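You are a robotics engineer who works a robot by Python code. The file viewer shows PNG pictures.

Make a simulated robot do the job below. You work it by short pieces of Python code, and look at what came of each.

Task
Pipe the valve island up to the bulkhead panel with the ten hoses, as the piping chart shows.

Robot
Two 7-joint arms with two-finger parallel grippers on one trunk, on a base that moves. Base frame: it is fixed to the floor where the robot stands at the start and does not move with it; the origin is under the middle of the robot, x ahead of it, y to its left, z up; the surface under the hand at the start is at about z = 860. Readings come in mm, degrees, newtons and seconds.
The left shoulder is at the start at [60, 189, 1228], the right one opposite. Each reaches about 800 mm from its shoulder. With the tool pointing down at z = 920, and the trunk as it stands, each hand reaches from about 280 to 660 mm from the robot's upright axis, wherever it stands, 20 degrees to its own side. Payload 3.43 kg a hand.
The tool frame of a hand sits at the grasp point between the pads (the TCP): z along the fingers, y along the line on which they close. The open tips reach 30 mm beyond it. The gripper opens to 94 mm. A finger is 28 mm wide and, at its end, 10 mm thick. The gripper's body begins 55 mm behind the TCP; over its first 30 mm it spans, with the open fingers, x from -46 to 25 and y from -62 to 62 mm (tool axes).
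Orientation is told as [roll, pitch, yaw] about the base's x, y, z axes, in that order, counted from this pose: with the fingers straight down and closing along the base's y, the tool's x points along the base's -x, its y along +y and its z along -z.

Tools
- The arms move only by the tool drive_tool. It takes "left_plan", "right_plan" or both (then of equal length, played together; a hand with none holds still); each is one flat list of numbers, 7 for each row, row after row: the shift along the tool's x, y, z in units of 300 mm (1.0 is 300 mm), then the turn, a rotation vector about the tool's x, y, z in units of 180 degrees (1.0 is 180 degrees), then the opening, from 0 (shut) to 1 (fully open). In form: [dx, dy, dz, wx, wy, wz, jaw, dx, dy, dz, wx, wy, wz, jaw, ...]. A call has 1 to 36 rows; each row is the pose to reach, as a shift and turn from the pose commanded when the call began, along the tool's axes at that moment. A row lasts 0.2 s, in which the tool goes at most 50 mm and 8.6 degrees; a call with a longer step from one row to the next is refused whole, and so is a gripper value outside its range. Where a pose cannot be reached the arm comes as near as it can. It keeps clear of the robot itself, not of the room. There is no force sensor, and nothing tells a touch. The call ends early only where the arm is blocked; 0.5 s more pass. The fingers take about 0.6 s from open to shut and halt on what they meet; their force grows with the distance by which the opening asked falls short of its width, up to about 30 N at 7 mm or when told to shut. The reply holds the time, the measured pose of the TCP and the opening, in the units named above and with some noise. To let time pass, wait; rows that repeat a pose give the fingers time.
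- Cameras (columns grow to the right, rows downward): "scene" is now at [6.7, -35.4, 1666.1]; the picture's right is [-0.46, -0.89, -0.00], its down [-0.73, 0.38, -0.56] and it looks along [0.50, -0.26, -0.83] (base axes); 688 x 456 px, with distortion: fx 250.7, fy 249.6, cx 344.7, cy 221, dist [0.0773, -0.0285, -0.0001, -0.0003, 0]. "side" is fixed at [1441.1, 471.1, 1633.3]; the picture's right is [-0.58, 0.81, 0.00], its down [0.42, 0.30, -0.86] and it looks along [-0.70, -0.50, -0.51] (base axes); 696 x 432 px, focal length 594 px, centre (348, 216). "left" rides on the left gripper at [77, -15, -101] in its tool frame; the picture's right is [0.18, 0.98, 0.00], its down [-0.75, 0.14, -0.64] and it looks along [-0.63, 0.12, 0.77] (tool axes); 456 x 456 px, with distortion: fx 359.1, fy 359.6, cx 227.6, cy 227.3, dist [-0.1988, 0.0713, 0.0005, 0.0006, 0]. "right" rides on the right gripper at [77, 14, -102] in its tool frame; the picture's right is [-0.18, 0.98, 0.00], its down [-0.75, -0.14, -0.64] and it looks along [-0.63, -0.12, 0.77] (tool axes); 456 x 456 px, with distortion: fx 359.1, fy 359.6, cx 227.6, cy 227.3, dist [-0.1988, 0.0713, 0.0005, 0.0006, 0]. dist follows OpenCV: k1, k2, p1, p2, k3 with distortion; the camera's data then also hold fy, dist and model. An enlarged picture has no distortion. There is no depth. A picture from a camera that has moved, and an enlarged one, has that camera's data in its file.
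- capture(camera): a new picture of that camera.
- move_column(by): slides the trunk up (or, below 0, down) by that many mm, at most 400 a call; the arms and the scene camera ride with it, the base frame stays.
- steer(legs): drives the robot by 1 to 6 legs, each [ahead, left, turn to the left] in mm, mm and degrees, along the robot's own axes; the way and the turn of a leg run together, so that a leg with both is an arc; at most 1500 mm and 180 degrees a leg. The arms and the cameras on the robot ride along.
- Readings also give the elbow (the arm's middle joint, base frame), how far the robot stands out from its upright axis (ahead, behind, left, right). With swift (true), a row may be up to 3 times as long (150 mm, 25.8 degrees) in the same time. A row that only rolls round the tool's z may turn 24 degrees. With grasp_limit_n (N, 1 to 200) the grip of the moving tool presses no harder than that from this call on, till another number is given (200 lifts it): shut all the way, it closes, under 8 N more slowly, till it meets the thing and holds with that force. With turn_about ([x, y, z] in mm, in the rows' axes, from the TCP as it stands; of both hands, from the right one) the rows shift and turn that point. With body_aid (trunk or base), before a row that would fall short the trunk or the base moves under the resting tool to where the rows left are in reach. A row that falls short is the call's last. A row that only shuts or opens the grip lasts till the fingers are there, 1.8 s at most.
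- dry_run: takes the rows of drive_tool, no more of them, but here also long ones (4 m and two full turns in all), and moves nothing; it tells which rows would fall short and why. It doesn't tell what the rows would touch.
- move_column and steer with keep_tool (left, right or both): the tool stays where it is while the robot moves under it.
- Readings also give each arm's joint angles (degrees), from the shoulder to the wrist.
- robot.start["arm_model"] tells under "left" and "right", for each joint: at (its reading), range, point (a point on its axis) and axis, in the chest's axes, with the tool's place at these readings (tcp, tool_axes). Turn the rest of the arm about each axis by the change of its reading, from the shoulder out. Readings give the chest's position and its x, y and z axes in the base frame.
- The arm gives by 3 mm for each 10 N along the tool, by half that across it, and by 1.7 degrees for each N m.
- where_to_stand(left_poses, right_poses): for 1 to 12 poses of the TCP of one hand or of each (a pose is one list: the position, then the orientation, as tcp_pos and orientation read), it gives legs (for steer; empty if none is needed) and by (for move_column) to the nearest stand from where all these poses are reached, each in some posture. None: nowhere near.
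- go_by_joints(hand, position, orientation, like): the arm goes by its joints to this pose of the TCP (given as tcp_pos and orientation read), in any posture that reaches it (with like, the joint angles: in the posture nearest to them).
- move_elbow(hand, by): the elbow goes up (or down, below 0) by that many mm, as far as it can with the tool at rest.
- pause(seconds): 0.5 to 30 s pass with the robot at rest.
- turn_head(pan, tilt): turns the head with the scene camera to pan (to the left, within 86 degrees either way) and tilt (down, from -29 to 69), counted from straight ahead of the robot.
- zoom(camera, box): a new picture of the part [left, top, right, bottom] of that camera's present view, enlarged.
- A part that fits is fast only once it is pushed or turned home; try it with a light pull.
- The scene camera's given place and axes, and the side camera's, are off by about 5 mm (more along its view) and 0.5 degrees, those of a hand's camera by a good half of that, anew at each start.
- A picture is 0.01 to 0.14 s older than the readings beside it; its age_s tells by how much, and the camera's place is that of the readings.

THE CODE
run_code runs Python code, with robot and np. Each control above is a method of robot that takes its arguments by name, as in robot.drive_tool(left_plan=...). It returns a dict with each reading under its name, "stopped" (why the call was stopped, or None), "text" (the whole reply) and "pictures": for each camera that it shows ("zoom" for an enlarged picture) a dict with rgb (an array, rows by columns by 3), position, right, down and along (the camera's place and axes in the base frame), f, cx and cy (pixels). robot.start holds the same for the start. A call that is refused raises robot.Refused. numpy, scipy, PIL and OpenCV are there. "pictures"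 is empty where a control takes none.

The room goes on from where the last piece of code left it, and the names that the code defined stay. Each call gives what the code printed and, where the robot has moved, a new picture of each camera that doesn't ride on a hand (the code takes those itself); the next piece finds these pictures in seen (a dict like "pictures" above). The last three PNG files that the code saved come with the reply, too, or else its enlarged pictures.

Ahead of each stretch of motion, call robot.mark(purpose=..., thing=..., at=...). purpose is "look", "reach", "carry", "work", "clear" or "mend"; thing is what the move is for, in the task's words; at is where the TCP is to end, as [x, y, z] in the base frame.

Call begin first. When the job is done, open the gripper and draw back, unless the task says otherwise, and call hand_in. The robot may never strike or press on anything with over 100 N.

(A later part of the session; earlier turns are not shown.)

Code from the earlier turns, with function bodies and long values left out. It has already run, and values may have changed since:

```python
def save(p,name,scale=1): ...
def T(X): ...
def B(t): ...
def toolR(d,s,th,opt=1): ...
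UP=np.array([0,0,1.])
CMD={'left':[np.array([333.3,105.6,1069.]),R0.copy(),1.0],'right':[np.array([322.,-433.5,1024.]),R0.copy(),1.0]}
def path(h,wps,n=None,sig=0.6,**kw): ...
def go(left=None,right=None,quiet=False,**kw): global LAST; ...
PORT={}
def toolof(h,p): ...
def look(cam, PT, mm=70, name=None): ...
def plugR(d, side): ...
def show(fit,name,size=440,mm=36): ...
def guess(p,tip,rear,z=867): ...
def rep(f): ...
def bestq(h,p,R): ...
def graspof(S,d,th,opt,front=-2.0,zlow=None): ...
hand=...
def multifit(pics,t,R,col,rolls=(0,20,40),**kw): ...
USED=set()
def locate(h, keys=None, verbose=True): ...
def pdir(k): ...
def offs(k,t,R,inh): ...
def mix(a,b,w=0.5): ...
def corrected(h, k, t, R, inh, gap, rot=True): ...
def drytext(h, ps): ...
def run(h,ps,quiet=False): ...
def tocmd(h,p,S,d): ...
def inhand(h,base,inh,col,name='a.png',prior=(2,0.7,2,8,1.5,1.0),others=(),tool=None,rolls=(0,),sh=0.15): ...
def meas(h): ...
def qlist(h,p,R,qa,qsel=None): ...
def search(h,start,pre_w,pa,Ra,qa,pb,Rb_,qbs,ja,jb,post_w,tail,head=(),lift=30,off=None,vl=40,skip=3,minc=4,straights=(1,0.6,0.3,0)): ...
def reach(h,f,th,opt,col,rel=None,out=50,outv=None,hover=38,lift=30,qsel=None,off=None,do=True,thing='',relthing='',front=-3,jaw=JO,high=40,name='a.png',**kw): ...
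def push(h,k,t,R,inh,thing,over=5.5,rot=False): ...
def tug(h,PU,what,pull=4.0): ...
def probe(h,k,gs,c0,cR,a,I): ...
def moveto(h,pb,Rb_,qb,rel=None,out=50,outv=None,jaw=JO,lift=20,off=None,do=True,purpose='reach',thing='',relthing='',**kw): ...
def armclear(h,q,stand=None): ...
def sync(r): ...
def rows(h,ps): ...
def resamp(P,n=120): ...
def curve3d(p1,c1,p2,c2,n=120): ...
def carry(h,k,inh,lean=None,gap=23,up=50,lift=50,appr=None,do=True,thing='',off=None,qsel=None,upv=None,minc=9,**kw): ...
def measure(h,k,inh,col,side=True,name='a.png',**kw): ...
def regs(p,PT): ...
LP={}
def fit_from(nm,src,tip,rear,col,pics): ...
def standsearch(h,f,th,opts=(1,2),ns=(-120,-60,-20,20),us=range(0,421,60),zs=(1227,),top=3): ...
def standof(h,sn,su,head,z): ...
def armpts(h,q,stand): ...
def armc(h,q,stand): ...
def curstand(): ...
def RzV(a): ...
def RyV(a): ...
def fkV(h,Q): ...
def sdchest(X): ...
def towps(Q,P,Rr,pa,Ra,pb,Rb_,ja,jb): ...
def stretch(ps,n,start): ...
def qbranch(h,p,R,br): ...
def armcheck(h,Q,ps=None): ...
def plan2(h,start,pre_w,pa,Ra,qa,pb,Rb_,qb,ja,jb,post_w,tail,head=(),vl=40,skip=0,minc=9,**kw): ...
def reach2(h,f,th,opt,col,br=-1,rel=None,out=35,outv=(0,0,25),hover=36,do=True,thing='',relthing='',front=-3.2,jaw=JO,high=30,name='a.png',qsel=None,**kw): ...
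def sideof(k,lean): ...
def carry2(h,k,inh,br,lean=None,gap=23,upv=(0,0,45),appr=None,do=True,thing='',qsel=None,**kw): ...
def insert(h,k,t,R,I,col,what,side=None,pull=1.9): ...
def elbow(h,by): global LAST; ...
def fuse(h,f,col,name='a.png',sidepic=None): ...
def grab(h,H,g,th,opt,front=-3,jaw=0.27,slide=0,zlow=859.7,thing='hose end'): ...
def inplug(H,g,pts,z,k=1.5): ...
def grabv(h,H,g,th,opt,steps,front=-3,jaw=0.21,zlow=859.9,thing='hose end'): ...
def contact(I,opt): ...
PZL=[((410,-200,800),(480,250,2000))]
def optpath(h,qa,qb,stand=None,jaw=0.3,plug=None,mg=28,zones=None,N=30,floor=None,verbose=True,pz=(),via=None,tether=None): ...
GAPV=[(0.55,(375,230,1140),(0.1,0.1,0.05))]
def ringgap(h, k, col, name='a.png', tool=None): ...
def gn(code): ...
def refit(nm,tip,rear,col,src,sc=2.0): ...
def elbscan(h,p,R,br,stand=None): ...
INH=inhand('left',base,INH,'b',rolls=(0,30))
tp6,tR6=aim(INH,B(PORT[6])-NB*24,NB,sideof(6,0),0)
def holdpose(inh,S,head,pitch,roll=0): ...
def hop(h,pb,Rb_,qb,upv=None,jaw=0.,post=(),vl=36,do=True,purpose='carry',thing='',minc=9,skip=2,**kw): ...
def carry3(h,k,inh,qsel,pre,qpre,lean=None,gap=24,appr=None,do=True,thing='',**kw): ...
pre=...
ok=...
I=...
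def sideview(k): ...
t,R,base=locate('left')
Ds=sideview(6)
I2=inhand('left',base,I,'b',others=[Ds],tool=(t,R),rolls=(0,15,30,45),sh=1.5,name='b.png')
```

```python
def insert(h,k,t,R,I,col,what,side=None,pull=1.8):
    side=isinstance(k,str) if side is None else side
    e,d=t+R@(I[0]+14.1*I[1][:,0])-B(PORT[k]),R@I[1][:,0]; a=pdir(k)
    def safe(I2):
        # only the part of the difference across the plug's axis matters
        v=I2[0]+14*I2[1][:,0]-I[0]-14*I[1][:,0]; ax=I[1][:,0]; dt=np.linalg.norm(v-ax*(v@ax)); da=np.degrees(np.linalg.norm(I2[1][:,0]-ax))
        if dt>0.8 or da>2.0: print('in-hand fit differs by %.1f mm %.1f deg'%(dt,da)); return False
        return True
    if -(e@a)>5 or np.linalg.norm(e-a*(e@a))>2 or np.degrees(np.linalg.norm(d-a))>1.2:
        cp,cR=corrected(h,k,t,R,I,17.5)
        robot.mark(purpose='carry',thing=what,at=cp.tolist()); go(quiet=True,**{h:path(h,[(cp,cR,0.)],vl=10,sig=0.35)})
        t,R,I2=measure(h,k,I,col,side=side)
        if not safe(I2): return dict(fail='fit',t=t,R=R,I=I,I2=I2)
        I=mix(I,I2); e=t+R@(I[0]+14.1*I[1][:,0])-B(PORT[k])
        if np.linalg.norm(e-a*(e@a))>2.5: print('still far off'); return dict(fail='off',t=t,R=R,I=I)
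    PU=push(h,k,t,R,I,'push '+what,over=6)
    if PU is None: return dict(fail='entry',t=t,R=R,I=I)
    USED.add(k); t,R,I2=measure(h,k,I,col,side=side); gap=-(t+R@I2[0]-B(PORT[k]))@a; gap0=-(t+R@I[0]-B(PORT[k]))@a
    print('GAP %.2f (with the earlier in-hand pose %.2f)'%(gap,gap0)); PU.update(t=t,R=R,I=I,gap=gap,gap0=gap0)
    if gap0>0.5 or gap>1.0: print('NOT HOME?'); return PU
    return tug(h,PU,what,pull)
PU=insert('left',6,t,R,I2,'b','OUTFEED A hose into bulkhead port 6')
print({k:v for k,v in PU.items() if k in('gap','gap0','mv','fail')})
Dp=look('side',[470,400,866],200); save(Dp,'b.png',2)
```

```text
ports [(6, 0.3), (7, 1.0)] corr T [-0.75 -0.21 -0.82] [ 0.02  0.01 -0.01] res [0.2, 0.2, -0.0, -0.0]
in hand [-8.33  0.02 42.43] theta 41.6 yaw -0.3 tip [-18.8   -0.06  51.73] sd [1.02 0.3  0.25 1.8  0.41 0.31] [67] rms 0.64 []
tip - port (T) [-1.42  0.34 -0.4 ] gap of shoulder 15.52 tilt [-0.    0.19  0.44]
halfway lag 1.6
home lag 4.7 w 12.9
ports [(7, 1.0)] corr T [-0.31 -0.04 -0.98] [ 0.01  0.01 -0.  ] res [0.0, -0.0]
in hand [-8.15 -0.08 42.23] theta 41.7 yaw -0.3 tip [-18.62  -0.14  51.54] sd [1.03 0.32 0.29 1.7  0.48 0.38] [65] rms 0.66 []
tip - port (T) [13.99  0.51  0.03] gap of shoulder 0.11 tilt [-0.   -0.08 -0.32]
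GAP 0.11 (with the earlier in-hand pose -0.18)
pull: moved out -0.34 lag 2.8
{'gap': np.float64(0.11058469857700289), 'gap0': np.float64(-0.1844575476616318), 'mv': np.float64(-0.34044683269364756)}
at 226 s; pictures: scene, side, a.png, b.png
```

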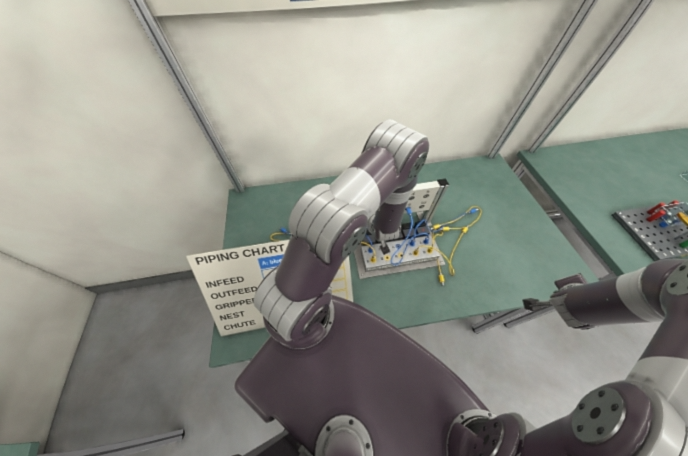

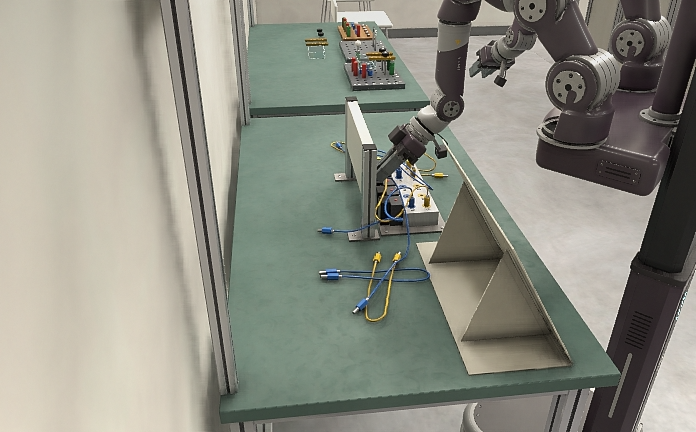

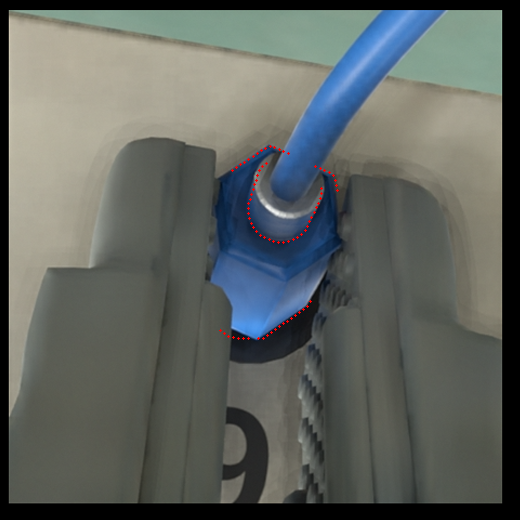

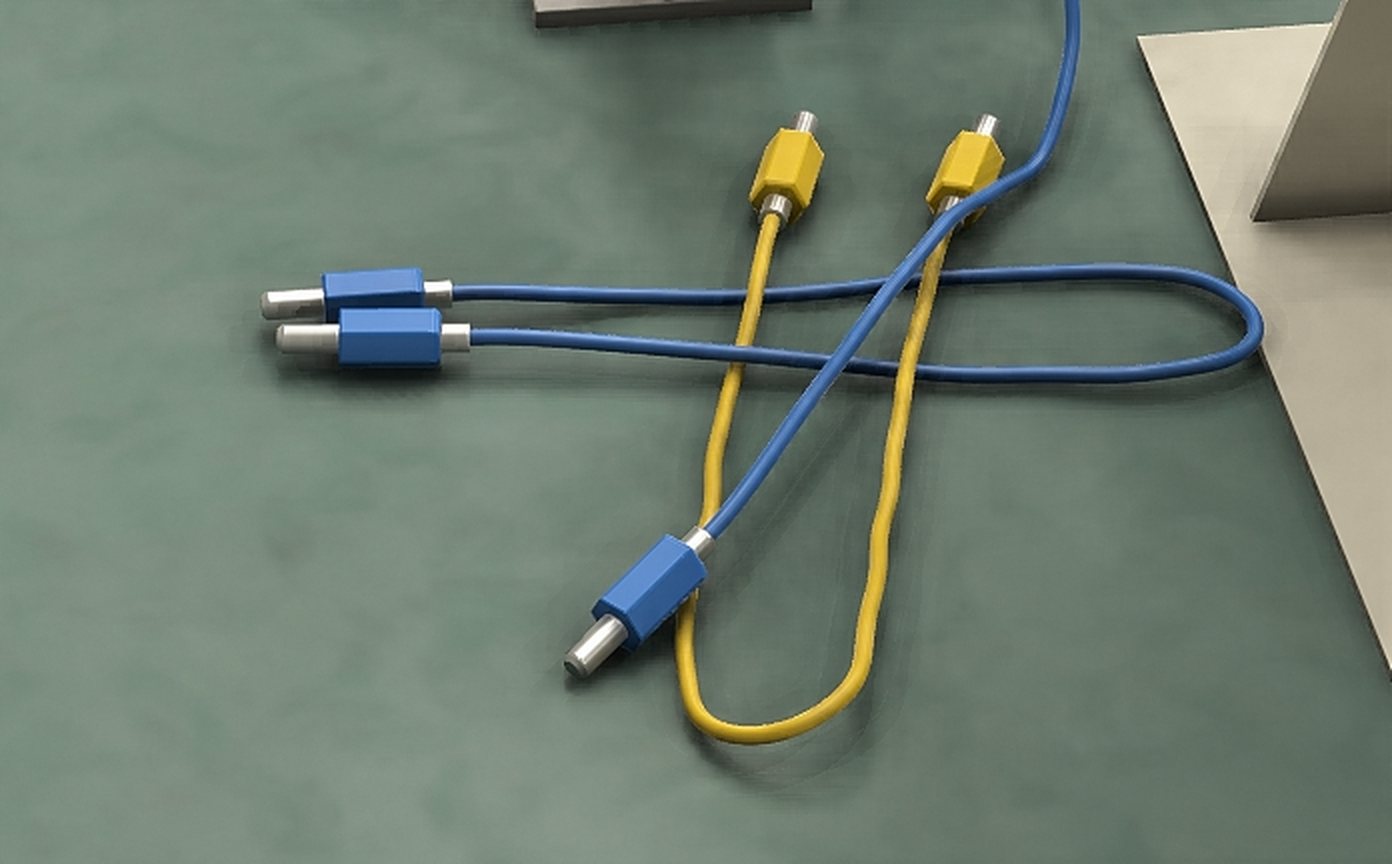

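```python
t_,R_=guess(Dp,np.array((575,668))/2,np.array((706,533))/2,z=868); p_=look('side',T(t_))
f=multifit([p_],t_,R_,'b',prior=(5,5,1.5,30,8,15),rngs=(4,3,2,1.2,.7,.5)); rep(f); show(f,'a.png',600); LP['Bc2']=f
for th in (45,40):
    gp,gR=graspof(f['t'],f['R'][:,0],th,2,front=-3.2); print(bestq('left',gp,gR)); elbscan('left',gp,gR,-1); elbscan('left',gp,gR,1)
reach2('left',f,40,2,'b',br=-1,rel=PU['rel'],out=35,outv=(0,0,25),via=[(0.45,(385,240,1150),(0.1,0.1,0.05))],do=False)
```

```text
shoulder T [499.18 466.07 867.48] head 43.2 pitch -9.6 roll 0.8 sd [1.81 1.63 1.27 1.32 0.87 0.83] sh [[0.0, -0.0]] [168] rms 0.46
[(6, [40, 38, 86, 43, -121, 38, 165]), (52, [40, 58, 43, 83, 46, -48, 4])]
{15: (6, 23), 30: (6, 35), 45: (6, 45), 60: (-1, 28), 75: (-14, 13), 90: (-26, 1)}
{15: (6, 1), 75: (-14, 4), 90: (-26, 1)}
[(9, [42, 36, 86, 44, -118, 32, 161]), (51, [42, 56, 42, 84, 45, -41, 2])]
{15: (18, 21), 30: (18, 34), 45: (18, 46), 60: (7, 28), 75: (-6, 14), 90: (-19, 1)}
{15: (18, 0), 75: (-6, 8), 90: (-19, 1)}
  cost 160 {'arm': (17, 30)} limits 18.0
 qa [-10.  29.  27. 120.  60. -40.  -6.] qb [ 42.  41.  45.  92.  48. -39.  -2.] 16 {('chart', 'body'): (24.5, 0)} 
  every row is in reach
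[[386.0, 142.0, 1026.0], [362.0, 169.0, 1122.0], [400.0, 260.0, 1130.0], [461.0, 333.0, 1059.0], [478.0, 423.0, 976.0], [475.0, 444.0, 928.0]]
at 226 s; pictures: scene, side, a.png
```

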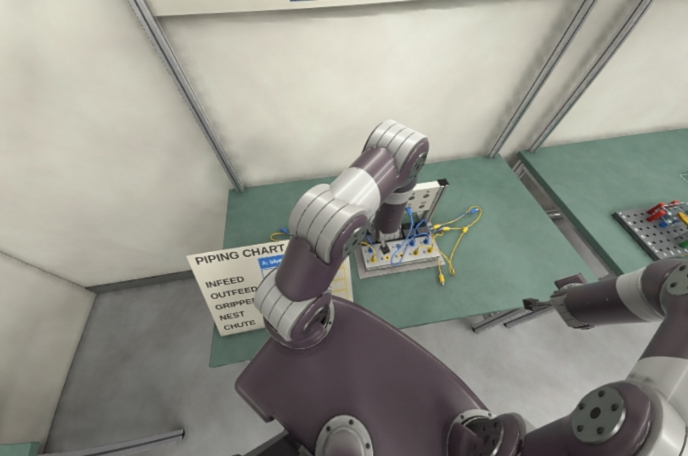

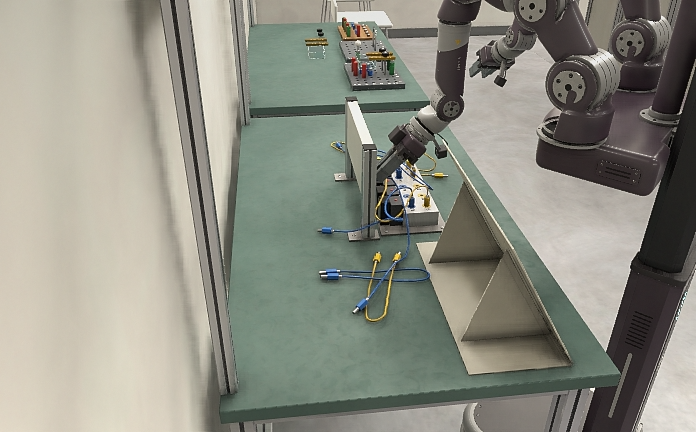

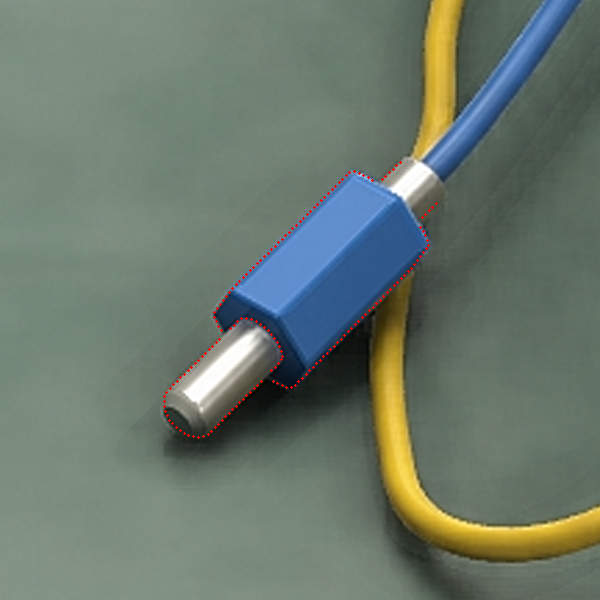

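```python
def grasp3(S,d,th,opt,front=-3.2,depth=6.5):
    d=np.asarray(d,float)/np.linalg.norm(d); s=UP-d*(UP@d); s/=np.linalg.norm(s); R=toolR(d,s,th)
    C=S+d*(front-27.3*np.cos(np.radians(th)))-s*depth
    if C[2]<859.7: C=C+s*(859.7-C[2])/s[2]
    return C+13.7*R[:,0]-30*R[:,2],toolR(d,s,th,opt)
def grab3(h,H,g,th,opt,front=-3.2,depth=6.5,jaw=0.27,thing='hose end',zfix=None):
    S,d=tocmd(h,H,g['t'],g['R'][:,0])
    if zfix is not None: S[2]=zfix
    gp,gR=grasp3(S,d,th,opt,front,depth)
    ps=path(h,[(gp+UP*17,gR,jaw),(gp,gR,jaw,0.55)],vl=25,sig=0.4)+[(gp,gR,0.0)]
    tx=drytext(h,ps); print(len(ps),tx)
    if not tx.startswith('every'): return None
    robot.mark(purpose='reach',thing=thing,at=gp.tolist()); run(h,ps)
    return (gR.T@(S-gp),gR.T@plugR(d,g['R'][:,1]))
H,g=reach2('left',f,36,2,'b',br=-1,rel=PU['rel'],out=35,outv=(0,0,25),via=[(0.45,(385,240,1150),(0.1,0.1,0.05))],thing='free end of the OUTFEED A hose',relthing='OUTFEED A hose at bulkhead port 6')
H,g=fuse('left',g,'b','b.png',sidepic=p_)
```

```text
cost 155 {} limits 20.0
 qa [-10.  29.  27. 120.  60. -40.  -6.] qb [ 43.  40.  43.  92.  49. -33.  -5.] 16 {('chart', 'body'): (23.7, 0), ('chart', 'cam'): (22.6, 4)} 
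  every row is in reach
[[386.0, 142.0, 1026.0], [367.0, 166.0, 1123.0], [417.0, 259.0, 1139.0], [459.0, 339.0, 1065.0], [476.0, 425.0, 976.0], [476.0, 444.0, 929.0]]
left T [475.8 444.2 928.5] err(T) [-0.19 -0.05 -0.32] rot [ 0.08 -0.2  -0.11] w 30.0 q [43.4, 51.4, 34.2, 95.0, 44.0, -36.7, 0.9] t 230.5
arm clearance 32
shoulder T [496.6  463.57 866.32] head 41.6 pitch -13.1 roll 1.3 sd [0.97 0.09 0.41 1.56 0.42 0.24] sh [[-0.0, 0.0]] [141] rms 0.69
shoulder T [497.59 464.57 865.48] head 41.3 pitch -12.5 roll 1.3 sd [0.59 0.08 0.23 1.01 0.26 0.2 ] sh [[-0.0, 0.0], [1.3, 0.5]] [142, 170] rms 0.62
at 231 s; pictures: scene, side, a.png, b.png
```

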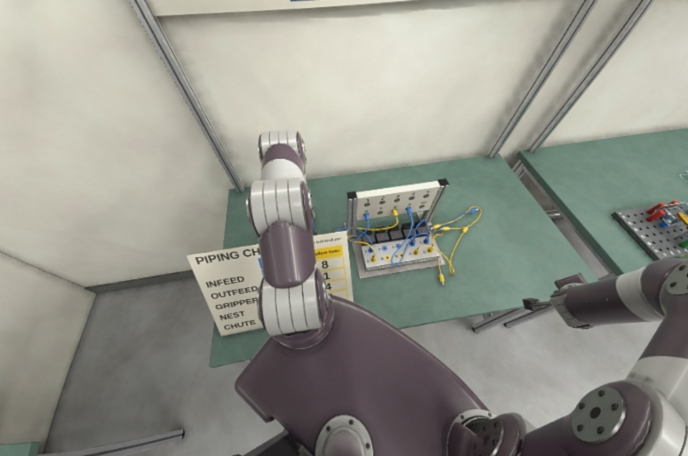

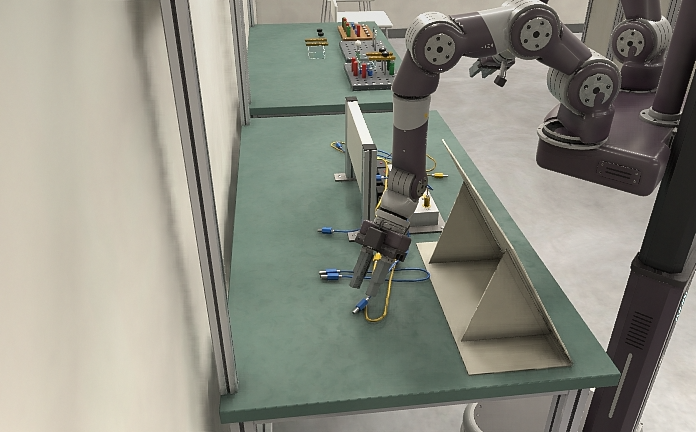

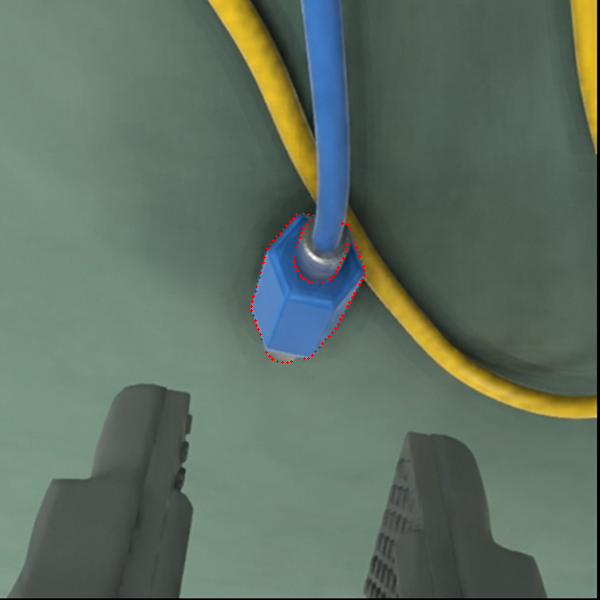

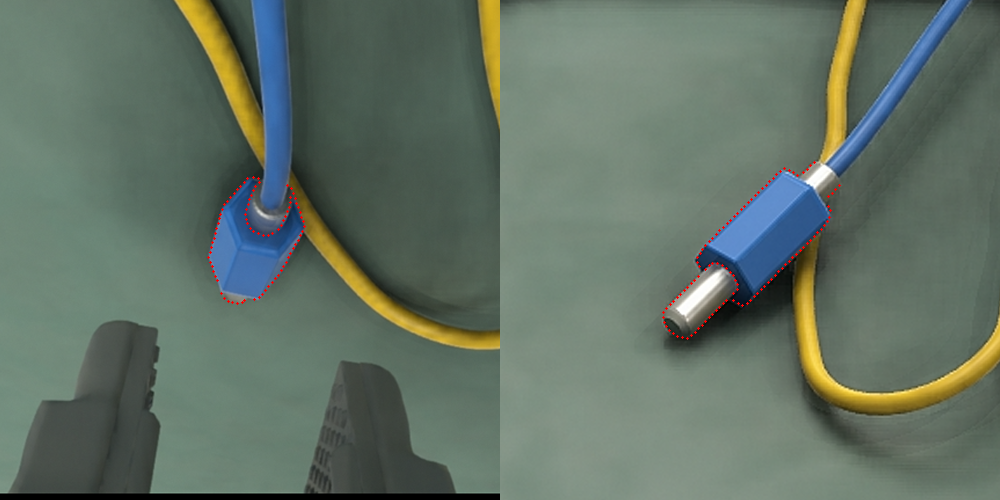

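```python
INH=grab3('left',H,g,45,2,front=-3.2,depth=6.2,jaw=0.25,thing='free end of the OUTFEED A hose')
base=robot.capture(camera='left')['pictures']['left']
INH=inhand('left',base,INH,'b',rolls=(0,30)); contact(INH,2)
for br in (1,-1):
    carry2('left','A1',INH,br,lean=180,gap=24,upv=(0,-5,60),appr=[(-10,0,60)],do=False,pz=PZL,via=GAPV,tether=(PORT[6]+[-50,0,0],370))
```

```text
5 every row is in reach
left T [477.54 445.04 897.6 ] err(T) [ 0.21  0.18 -1.03] rot [ 0.16 -0.19  0.04] w 11.6 q [45.2, 56.2, 33.6, 90.3, 41.0, -32.6, 0.3] t 232.1
in hand [-5.71  0.52 41.84] theta 45.4 yaw -0.4 tip [-15.54   0.43  51.8 ] sd [1.91 0.23 0.49 2.82 1.34 0.69] [15] rms 0.46 []
axis above low corner 5.5, low corner at -22.1, contact to -16.6, front corner -2.8
to [(12, [-28, 23, 79, 69, -96, 43, -14]), (8, [-28, 20, 83, 65, 86, -42, 163])]
  cost 656 {'zone1': (6, 30)} limits 12.0
 qa [ 45.  43.  36.  97.  47. -29.  -5.] qb [-30.  10.  75.  81. -90.  43. -20.] 38 {} 
  every row is in reach
[[477.0, 444.0, 908.0], [484.0, 422.0, 992.0], [472.0, 380.0, 1069.0], [439.0, 343.0, 1116.0], [410.0, 306.0, 1134.0], [390.0, 261.0, 1130.0], [374.0, 220.0, 1116.0], [355.0, 187.0, 1100.0], [337.0, 162.0, 1082.0], [322.0, 139.0, 1064.0], [304.0, 112.0, 1041.0], [290.0, 91.0, 1007.0], [297.0, 91.0, 965.0]]
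to [(12, [-28, 23, 79, 69, -96, 43, -14]), (8, [-28, 20, 83, 65, 86, -42, 163])]
  cost 386 {'zone1': (11, 30)} limits 15.0
 qa [ 45.  43.  36.  97.  47. -29.  -5.] qb [-30.   7.  79.  77.  92. -43. 157.] 28 {('chart', 'body'): (23.3, 14)} 
  every row is in reach
[[477.0, 444.0, 908.0], [468.0, 415.0, 988.0], [442.0, 357.0, 1058.0], [412.0, 299.0, 1119.0], [383.0, 244.0, 1141.0], [355.0, 188.0, 1116.0], [327.0, 140.0, 1070.0], [299.0, 103.0, 1033.0], [292.0, 91.0, 991.0], [297.0, 91.0, 963.0]]
at 232 s; pictures: scene, side, a.png
```

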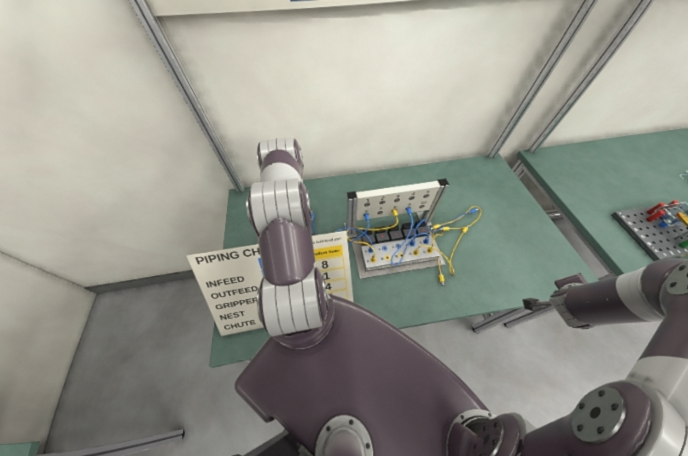

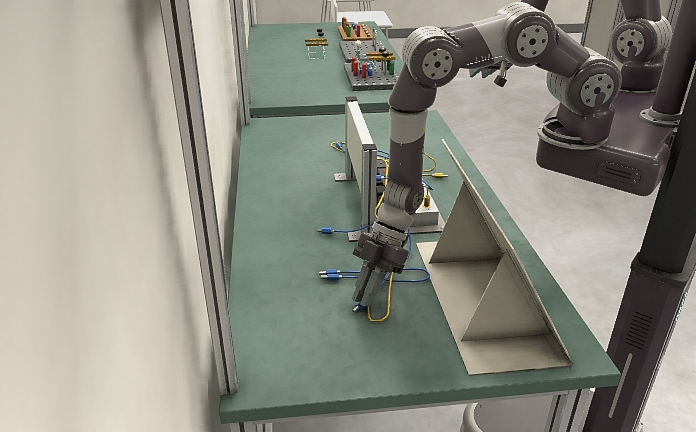

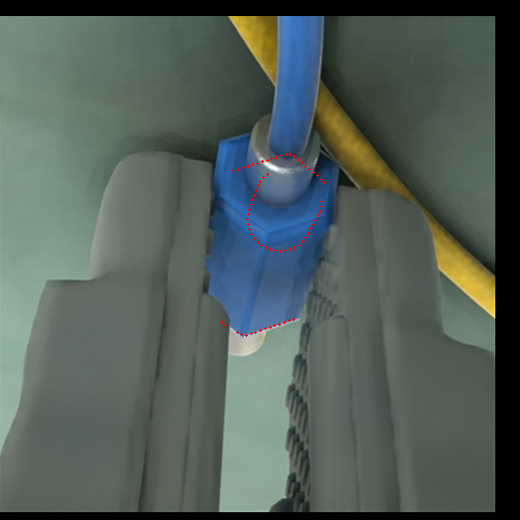

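```python
def inh0(th,x,z,opt=2):
    s=-1 if opt==2 else 1
    d_=np.array([s*np.cos(np.radians(th)),0,np.sin(np.radians(th))]); return (np.array([x,0,z],float),plugR(d_,[0,1,0]))
base=robot.capture(camera='left')['pictures']['left']; tl=toolof('left',base)
Ds=look('side',T(g['t']))
for th_,x_,z_ in ((33,-5.5,42),(28,-6,41)):
    I=inhand('left',base,inh0(th_,x_,z_),'b',rolls=(0,30),others=[Ds],tool=tl,sh=1.5,prior=(3,1,3,8,6,1.5)); contact(I,2)
```

```text
in hand [-6.53  0.3  41.61] theta 32.9 yaw 1.1 tip [-18.28   0.58  49.22] sd [0.91 0.2  0.45 2.15 0.32 0.28] [66, 118] rms 0.69 [[-0.9, 0.1]]
axis above low corner 1.2, low corner at -23.3, contact to -21.4, front corner -0.3
in hand [-6.45  0.3  41.51] theta 32.9 yaw 1.1 tip [-18.2    0.58  49.12] sd [0.91 0.2  0.45 2.14 0.32 0.28] [67, 118] rms 0.69 [[-0.8, 0.0]]
axis above low corner 1.3, low corner at -23.2, contact to -21.2, front corner -0.2
at 232 s; pictures: a.png
```

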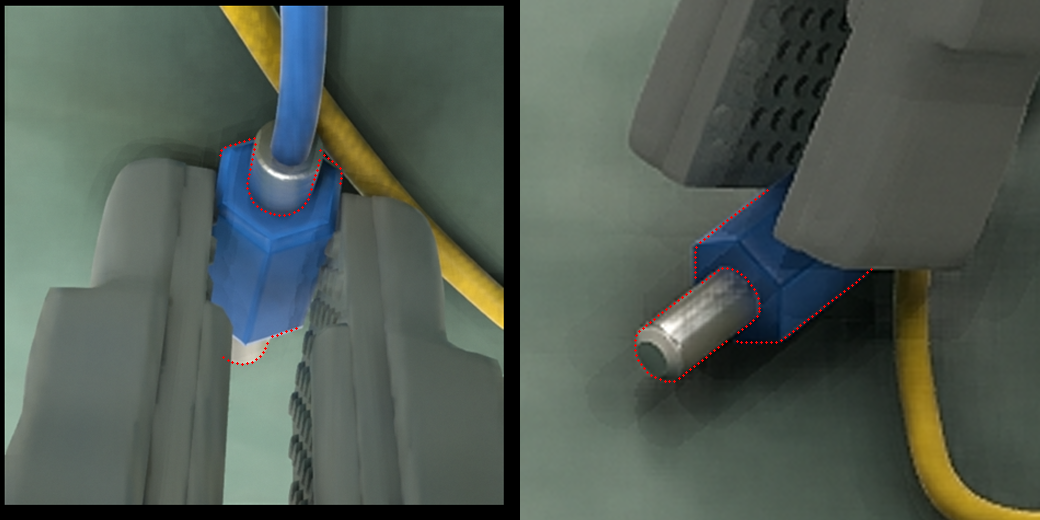

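```python
h='left'; c0,cR,_=CMD[h]; sh_=B([15,-16,0])
S=c0+cR@I[0]+sh_; d=cR@I[1][:,0]; print(T(S),T(d))
gp,gR=graspof(S,d,45,2,front=-3.2,zlow=859.9); elbscan(h,gp,gR,-1)
robot.mark(purpose='mend',thing='free end of the OUTFEED A hose, slid clear of the yellow hose for a deeper grip',at=gp.tolist())
ps=path(h,[(c0+UP*2+sh_*0.4,cR,0.),(c0+sh_,cR,0.,0.6)],vl=12,sig=0.3)+[(c0+sh_,cR,0.25)]
r=go(left=ps)
f2=dict(t=S,R=cR@I[1])
H=hand(h,look(h,T(S-8*d),90)); Ds=look('side',T(S)); Ds['hand']=H['hand']
g=multifit([H,Ds],S,cR@I[1],'b',prior=(8,8,1.5,10,5,10),shift=[0.0,0.8],rngs=(5,3,2,1.2,.7,.5)); rep(g); show(g,'a.png',500,48)
```

```text
[512.84 447.34 866.97] [ 0.74  0.68 -0.01]
{0: (18, 14), 15: (18, 30), 30: (18, 40), 45: (18, 48), 60: (4, 30), 75: (-6, 16), 90: (-18, 3)}
left T [493.47 428.25 897.8 ] err(T) [ 1.14 -0.62 -0.83] rot [ 0.16 -0.06 -0.01] w 24.0 q [42.5, 58.1, 30.6, 88.7, 46.9, -30.7, -3.5] t 233.5
shoulder T [513.25 445.82 866.13] head 43.2 pitch -0.0 roll 46.9 sd [0.56 0.13 0.27 1.16 0.24 0.27] sh [[-0.0, 0.0], [0.6, 0.8]] [143, 125] rms 0.67
at 234 s; pictures: scene, side, a.png
```

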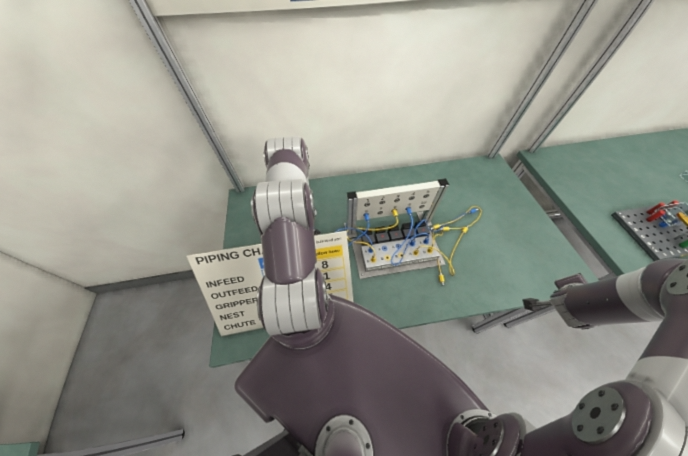

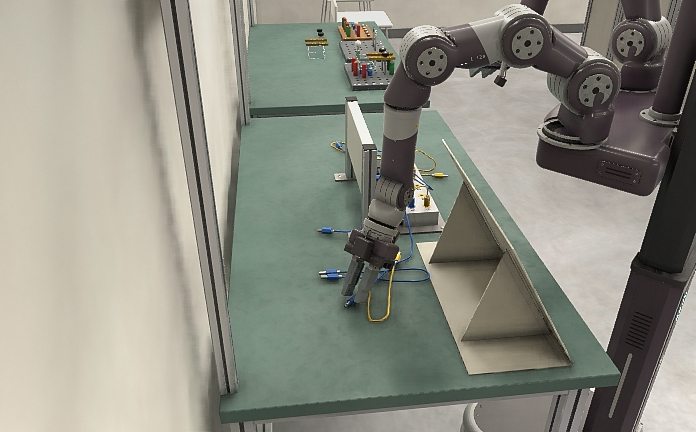

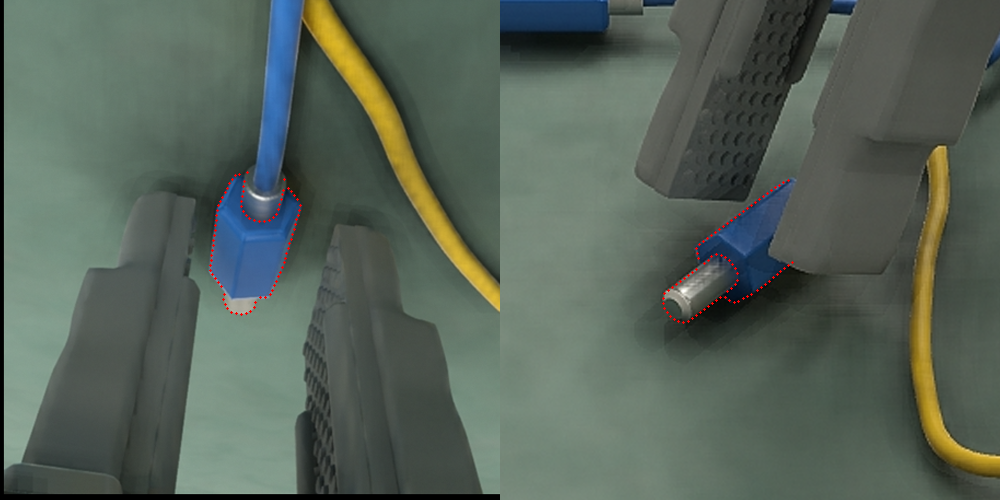

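```python
S,d=tocmd(h,H,g['t'],g['R'][:,0]); gp,gR=graspof(S,d,44.5,2,front=-3.2,zlow=859.8)
ps=path(h,[(gp+UP*2,gR,0.25),(gp,gR,0.25,0.5)],vl=12,sig=0.3)+[(gp,gR,0.)]
print(drytext(h,ps)); robot.mark(purpose='mend',thing='free end of the OUTFEED A hose, gripped deeper',at=gp.tolist()); r=go(left=ps); print(armc(h,r['left_joint angles'],curstand()))
S2=S.copy(); S2[2]=866.2; INH=(gR.T@(S2-gp),gR.T@plugR(d,g['R'][:,1]))
base=robot.capture(camera='left')['pictures']['left']; Ds=look('side',T(g['t']))
INH=inhand('left',base,INH,'b',rolls=(0,30),others=[Ds],tool=toolof(h,base),sh=1.5); contact(INH,2)
r_=carry2('left','A1',INH,-1,lean=180,gap=24,upv=(5,0,60),appr=[(-10,0,60)],do=False,pz=PZL,via=GAPV,tether=(PORT[6]+[-50,0,0],370))
```

```text
every row is in reach
left T [487.96 422.45 890.9 ] err(T) [-0.07 -0.06  0.1 ] rot [ 0.12 -0.02  0.18] w 13.2 q [36.6, 62.2, 34.4, 85.9, 49.8, -46.2, 2.8] t 235.2
21
in hand [-6.61 -0.15 41.24] theta 45.1 yaw -0.1 tip [-16.48  -0.17  51.17] sd [0.83 0.13 0.26 1.37 0.34 0.34] [82, 118] rms 0.63 [[0.7, 0.3]]
axis above low corner 6.5, low corner at -22.3, contact to -15.9, front corner -3.0
to [(12, [-28, 23, 78, 69, -96, 43, -14]), (8, [-28, 20, 83, 65, 86, -43, 163])]
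  cost 393 {'zone1': (4, 30)} limits 15.0
 qa [ 37.  52.  32.  96.  51. -44.   0.] qb [-30.   8.  79.  77.  92. -43. 157.] 28 {} 
  every row is in reach
[[489.0, 423.0, 900.0], [484.0, 412.0, 982.0], [456.0, 374.0, 1056.0], [424.0, 314.0, 1119.0], [388.0, 251.0, 1144.0], [356.0, 193.0, 1124.0], [329.0, 144.0, 1080.0], [301.0, 103.0, 1037.0], [293.0, 90.0, 991.0], [298.0, 90.0, 963.0]]
at 235 s; pictures: scene, side, a.png
```

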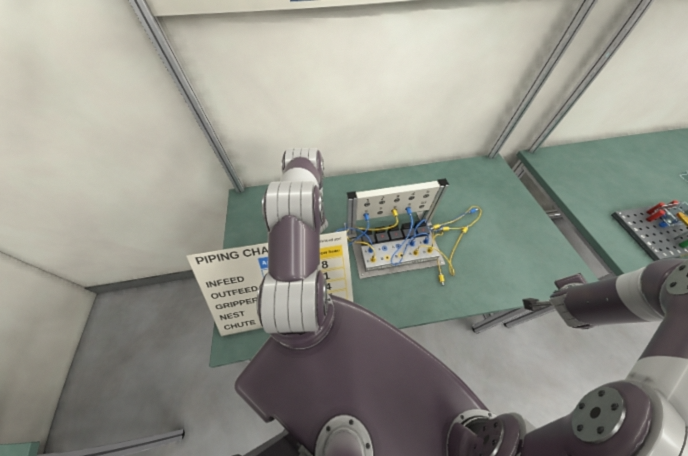

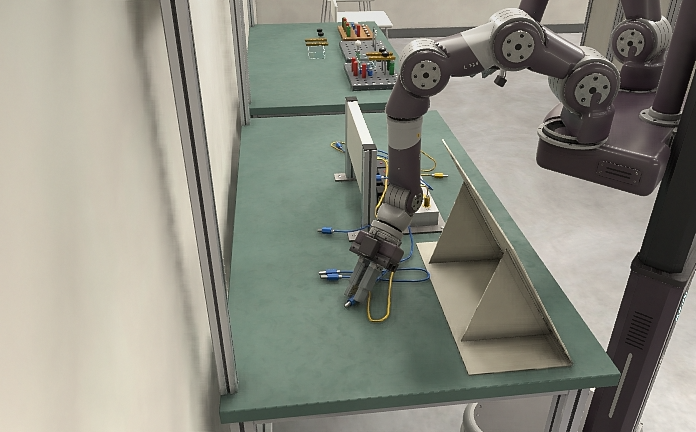

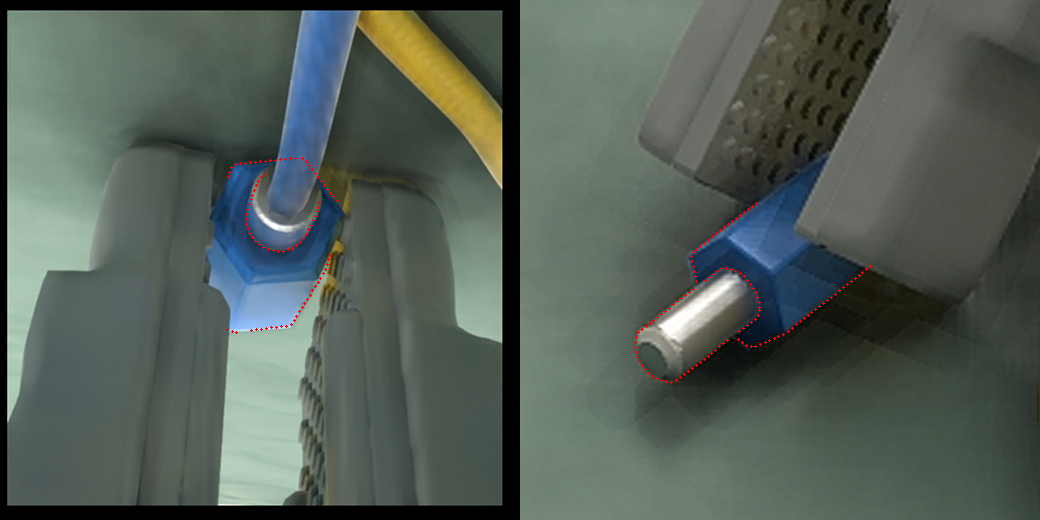

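```python
ok=carry2('left','A1',INH,-1,lean=180,gap=24,upv=(5,0,60),appr=[(-10,0,60)],pz=PZL,via=GAPV,tether=(PORT[6]+[-50,0,0],370),thing='OUTFEED A hose to valve port OUTFEED A')
if ok is True:
    t,R,I=measure('left','A1',INH,'b'); contact(I,2)
    Dp=look('side',[350,120,940],260); save(Dp,'b.png',2)
```

```text
to [(12, [-28, 23, 78, 69, -96, 43, -14]), (8, [-28, 20, 83, 65, 86, -43, 163])]
  cost 393 {'zone1': (4, 30)} limits 15.0
 qa [ 37.  52.  32.  96.  51. -44.   0.] qb [-30.   8.  79.  77.  92. -43. 157.] 28 {} 
  every row is in reach
[[489.0, 423.0, 900.0], [484.0, 412.0, 982.0], [456.0, 374.0, 1056.0], [424.0, 314.0, 1119.0], [388.0, 251.0, 1144.0], [356.0, 193.0, 1124.0], [329.0, 144.0, 1080.0], [301.0, 103.0, 1037.0], [293.0, 90.0, 991.0], [298.0, 90.0, 963.0]]
left T [301.05  91.53 963.  ] err(T) [2.99 1.22 0.  ] rot [ 0.3  -0.15  0.13] w 13.1 q [-27.9, 22.1, 80.5, 66.4, 84.4, -42.9, 164.3] t 241.7
ports [('A1', 0.4), ('B1', 0.4), ('A2', 0.7)] corr T [-0.26 -0.3  -0.31] [ 0.    0.   -0.03] res [0.0, -0.1, 0.0, -0.1, -0.0, 0.1]
registered side 2 [0.08 0.04] [0.02 0.01]
in hand [-6.25 -0.11 41.01] theta 44.7 yaw 0.2 tip [-16.2   -0.06  50.85] sd [0.24 0.15 0.18 1.49 0.37 0.4 ] [57, 107] rms 0.63 [[0.0, 0.0]]
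tip - port (T) [2.37 0.89 9.75] gap of shoulder 23.85 tilt [-0.33  0.03  0.  ]
axis above low corner 6.2, low corner at -21.9, contact to -15.6, front corner -2.4
at 242 s; pictures: scene, side, a.png, b.png
```

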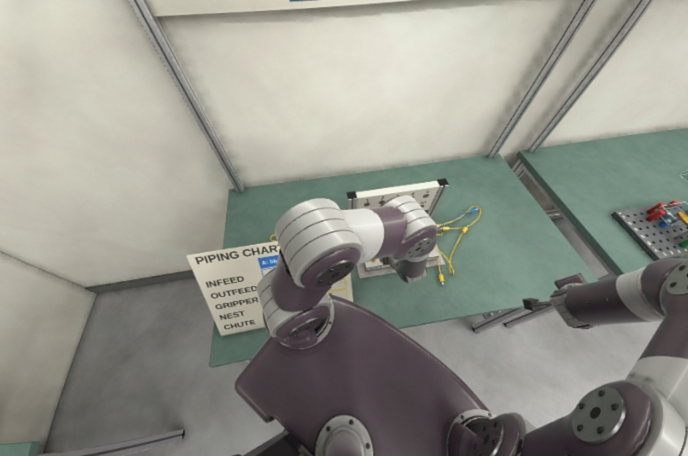

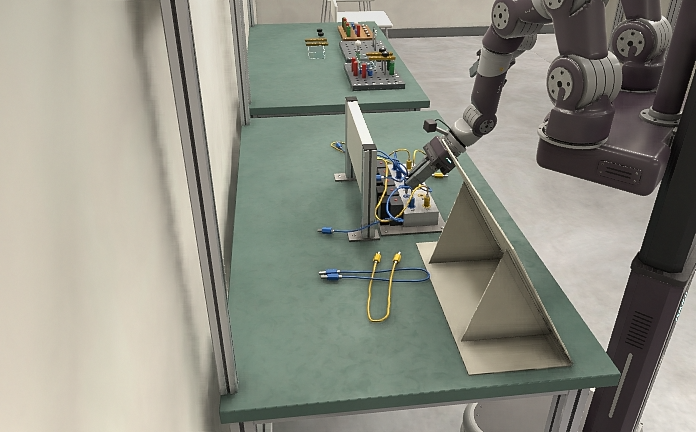

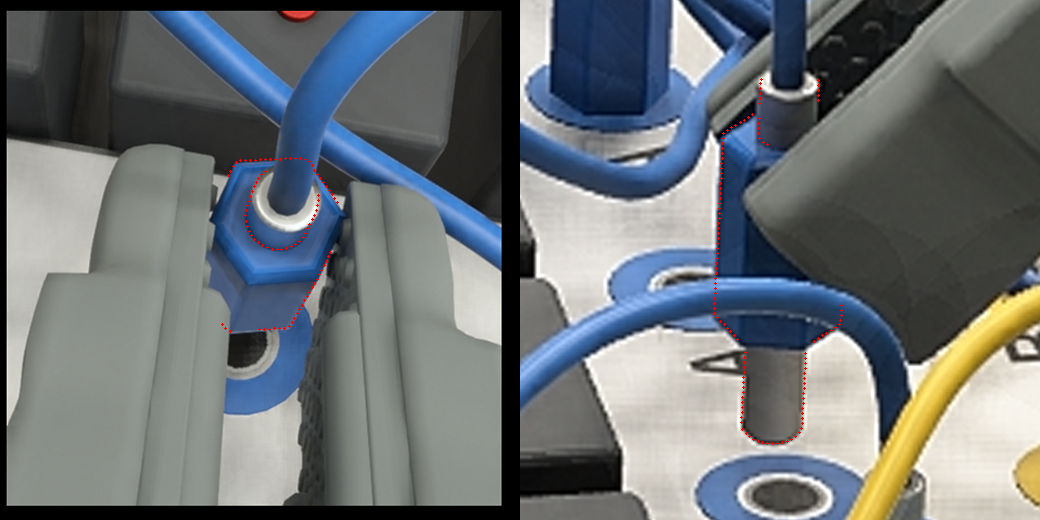

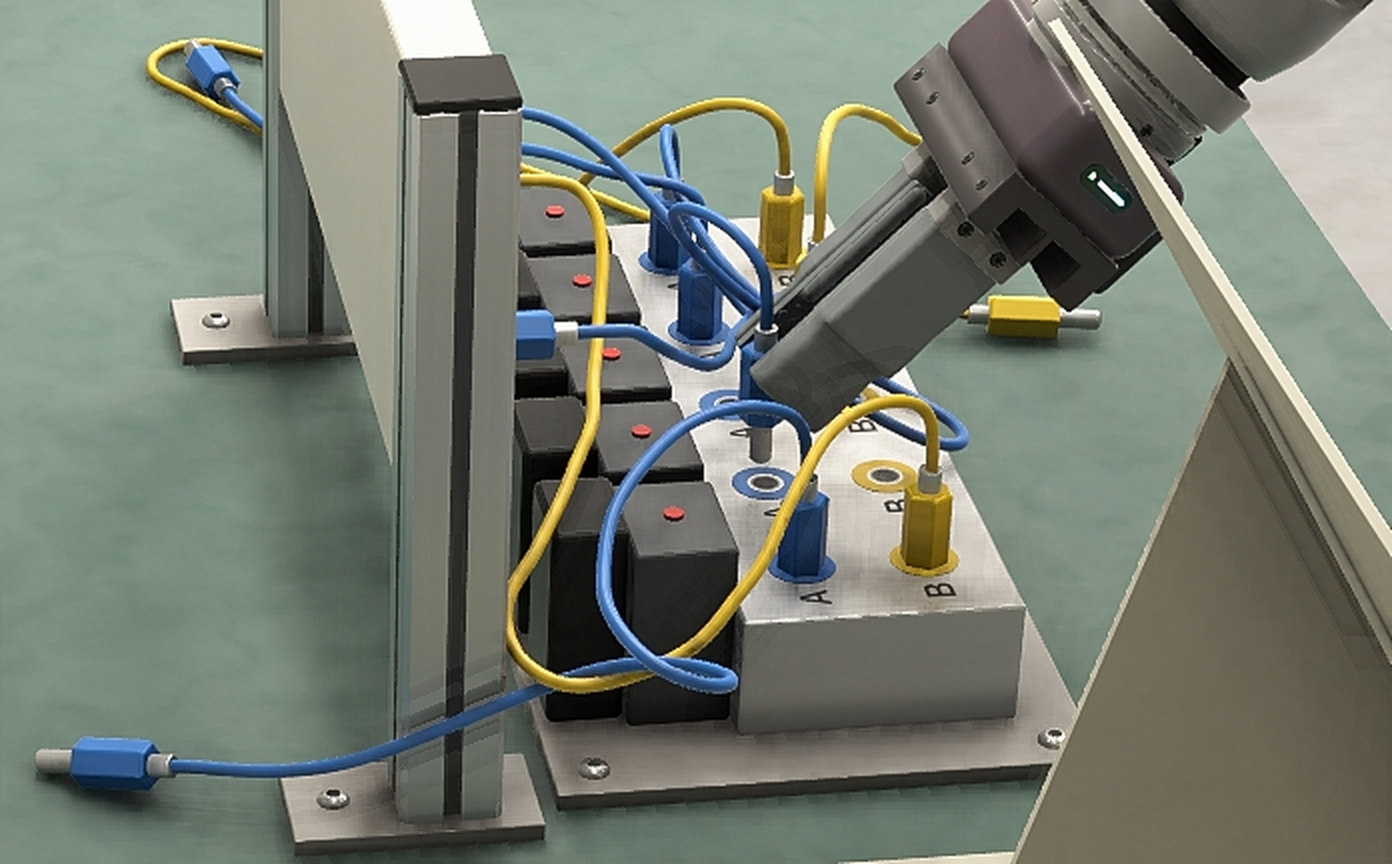

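```python
b=robot.capture(camera='left')['pictures']['left']; save(b,'a.png',2)
Sv=look('scene',[305,30,930],200); save(Sv,'b.png',2)
b=robot.capture(camera='right')['pictures']['right']; save(b,'c.png',2)
```

```text
at 242 s; pictures: a.png, b.png, c.png
```

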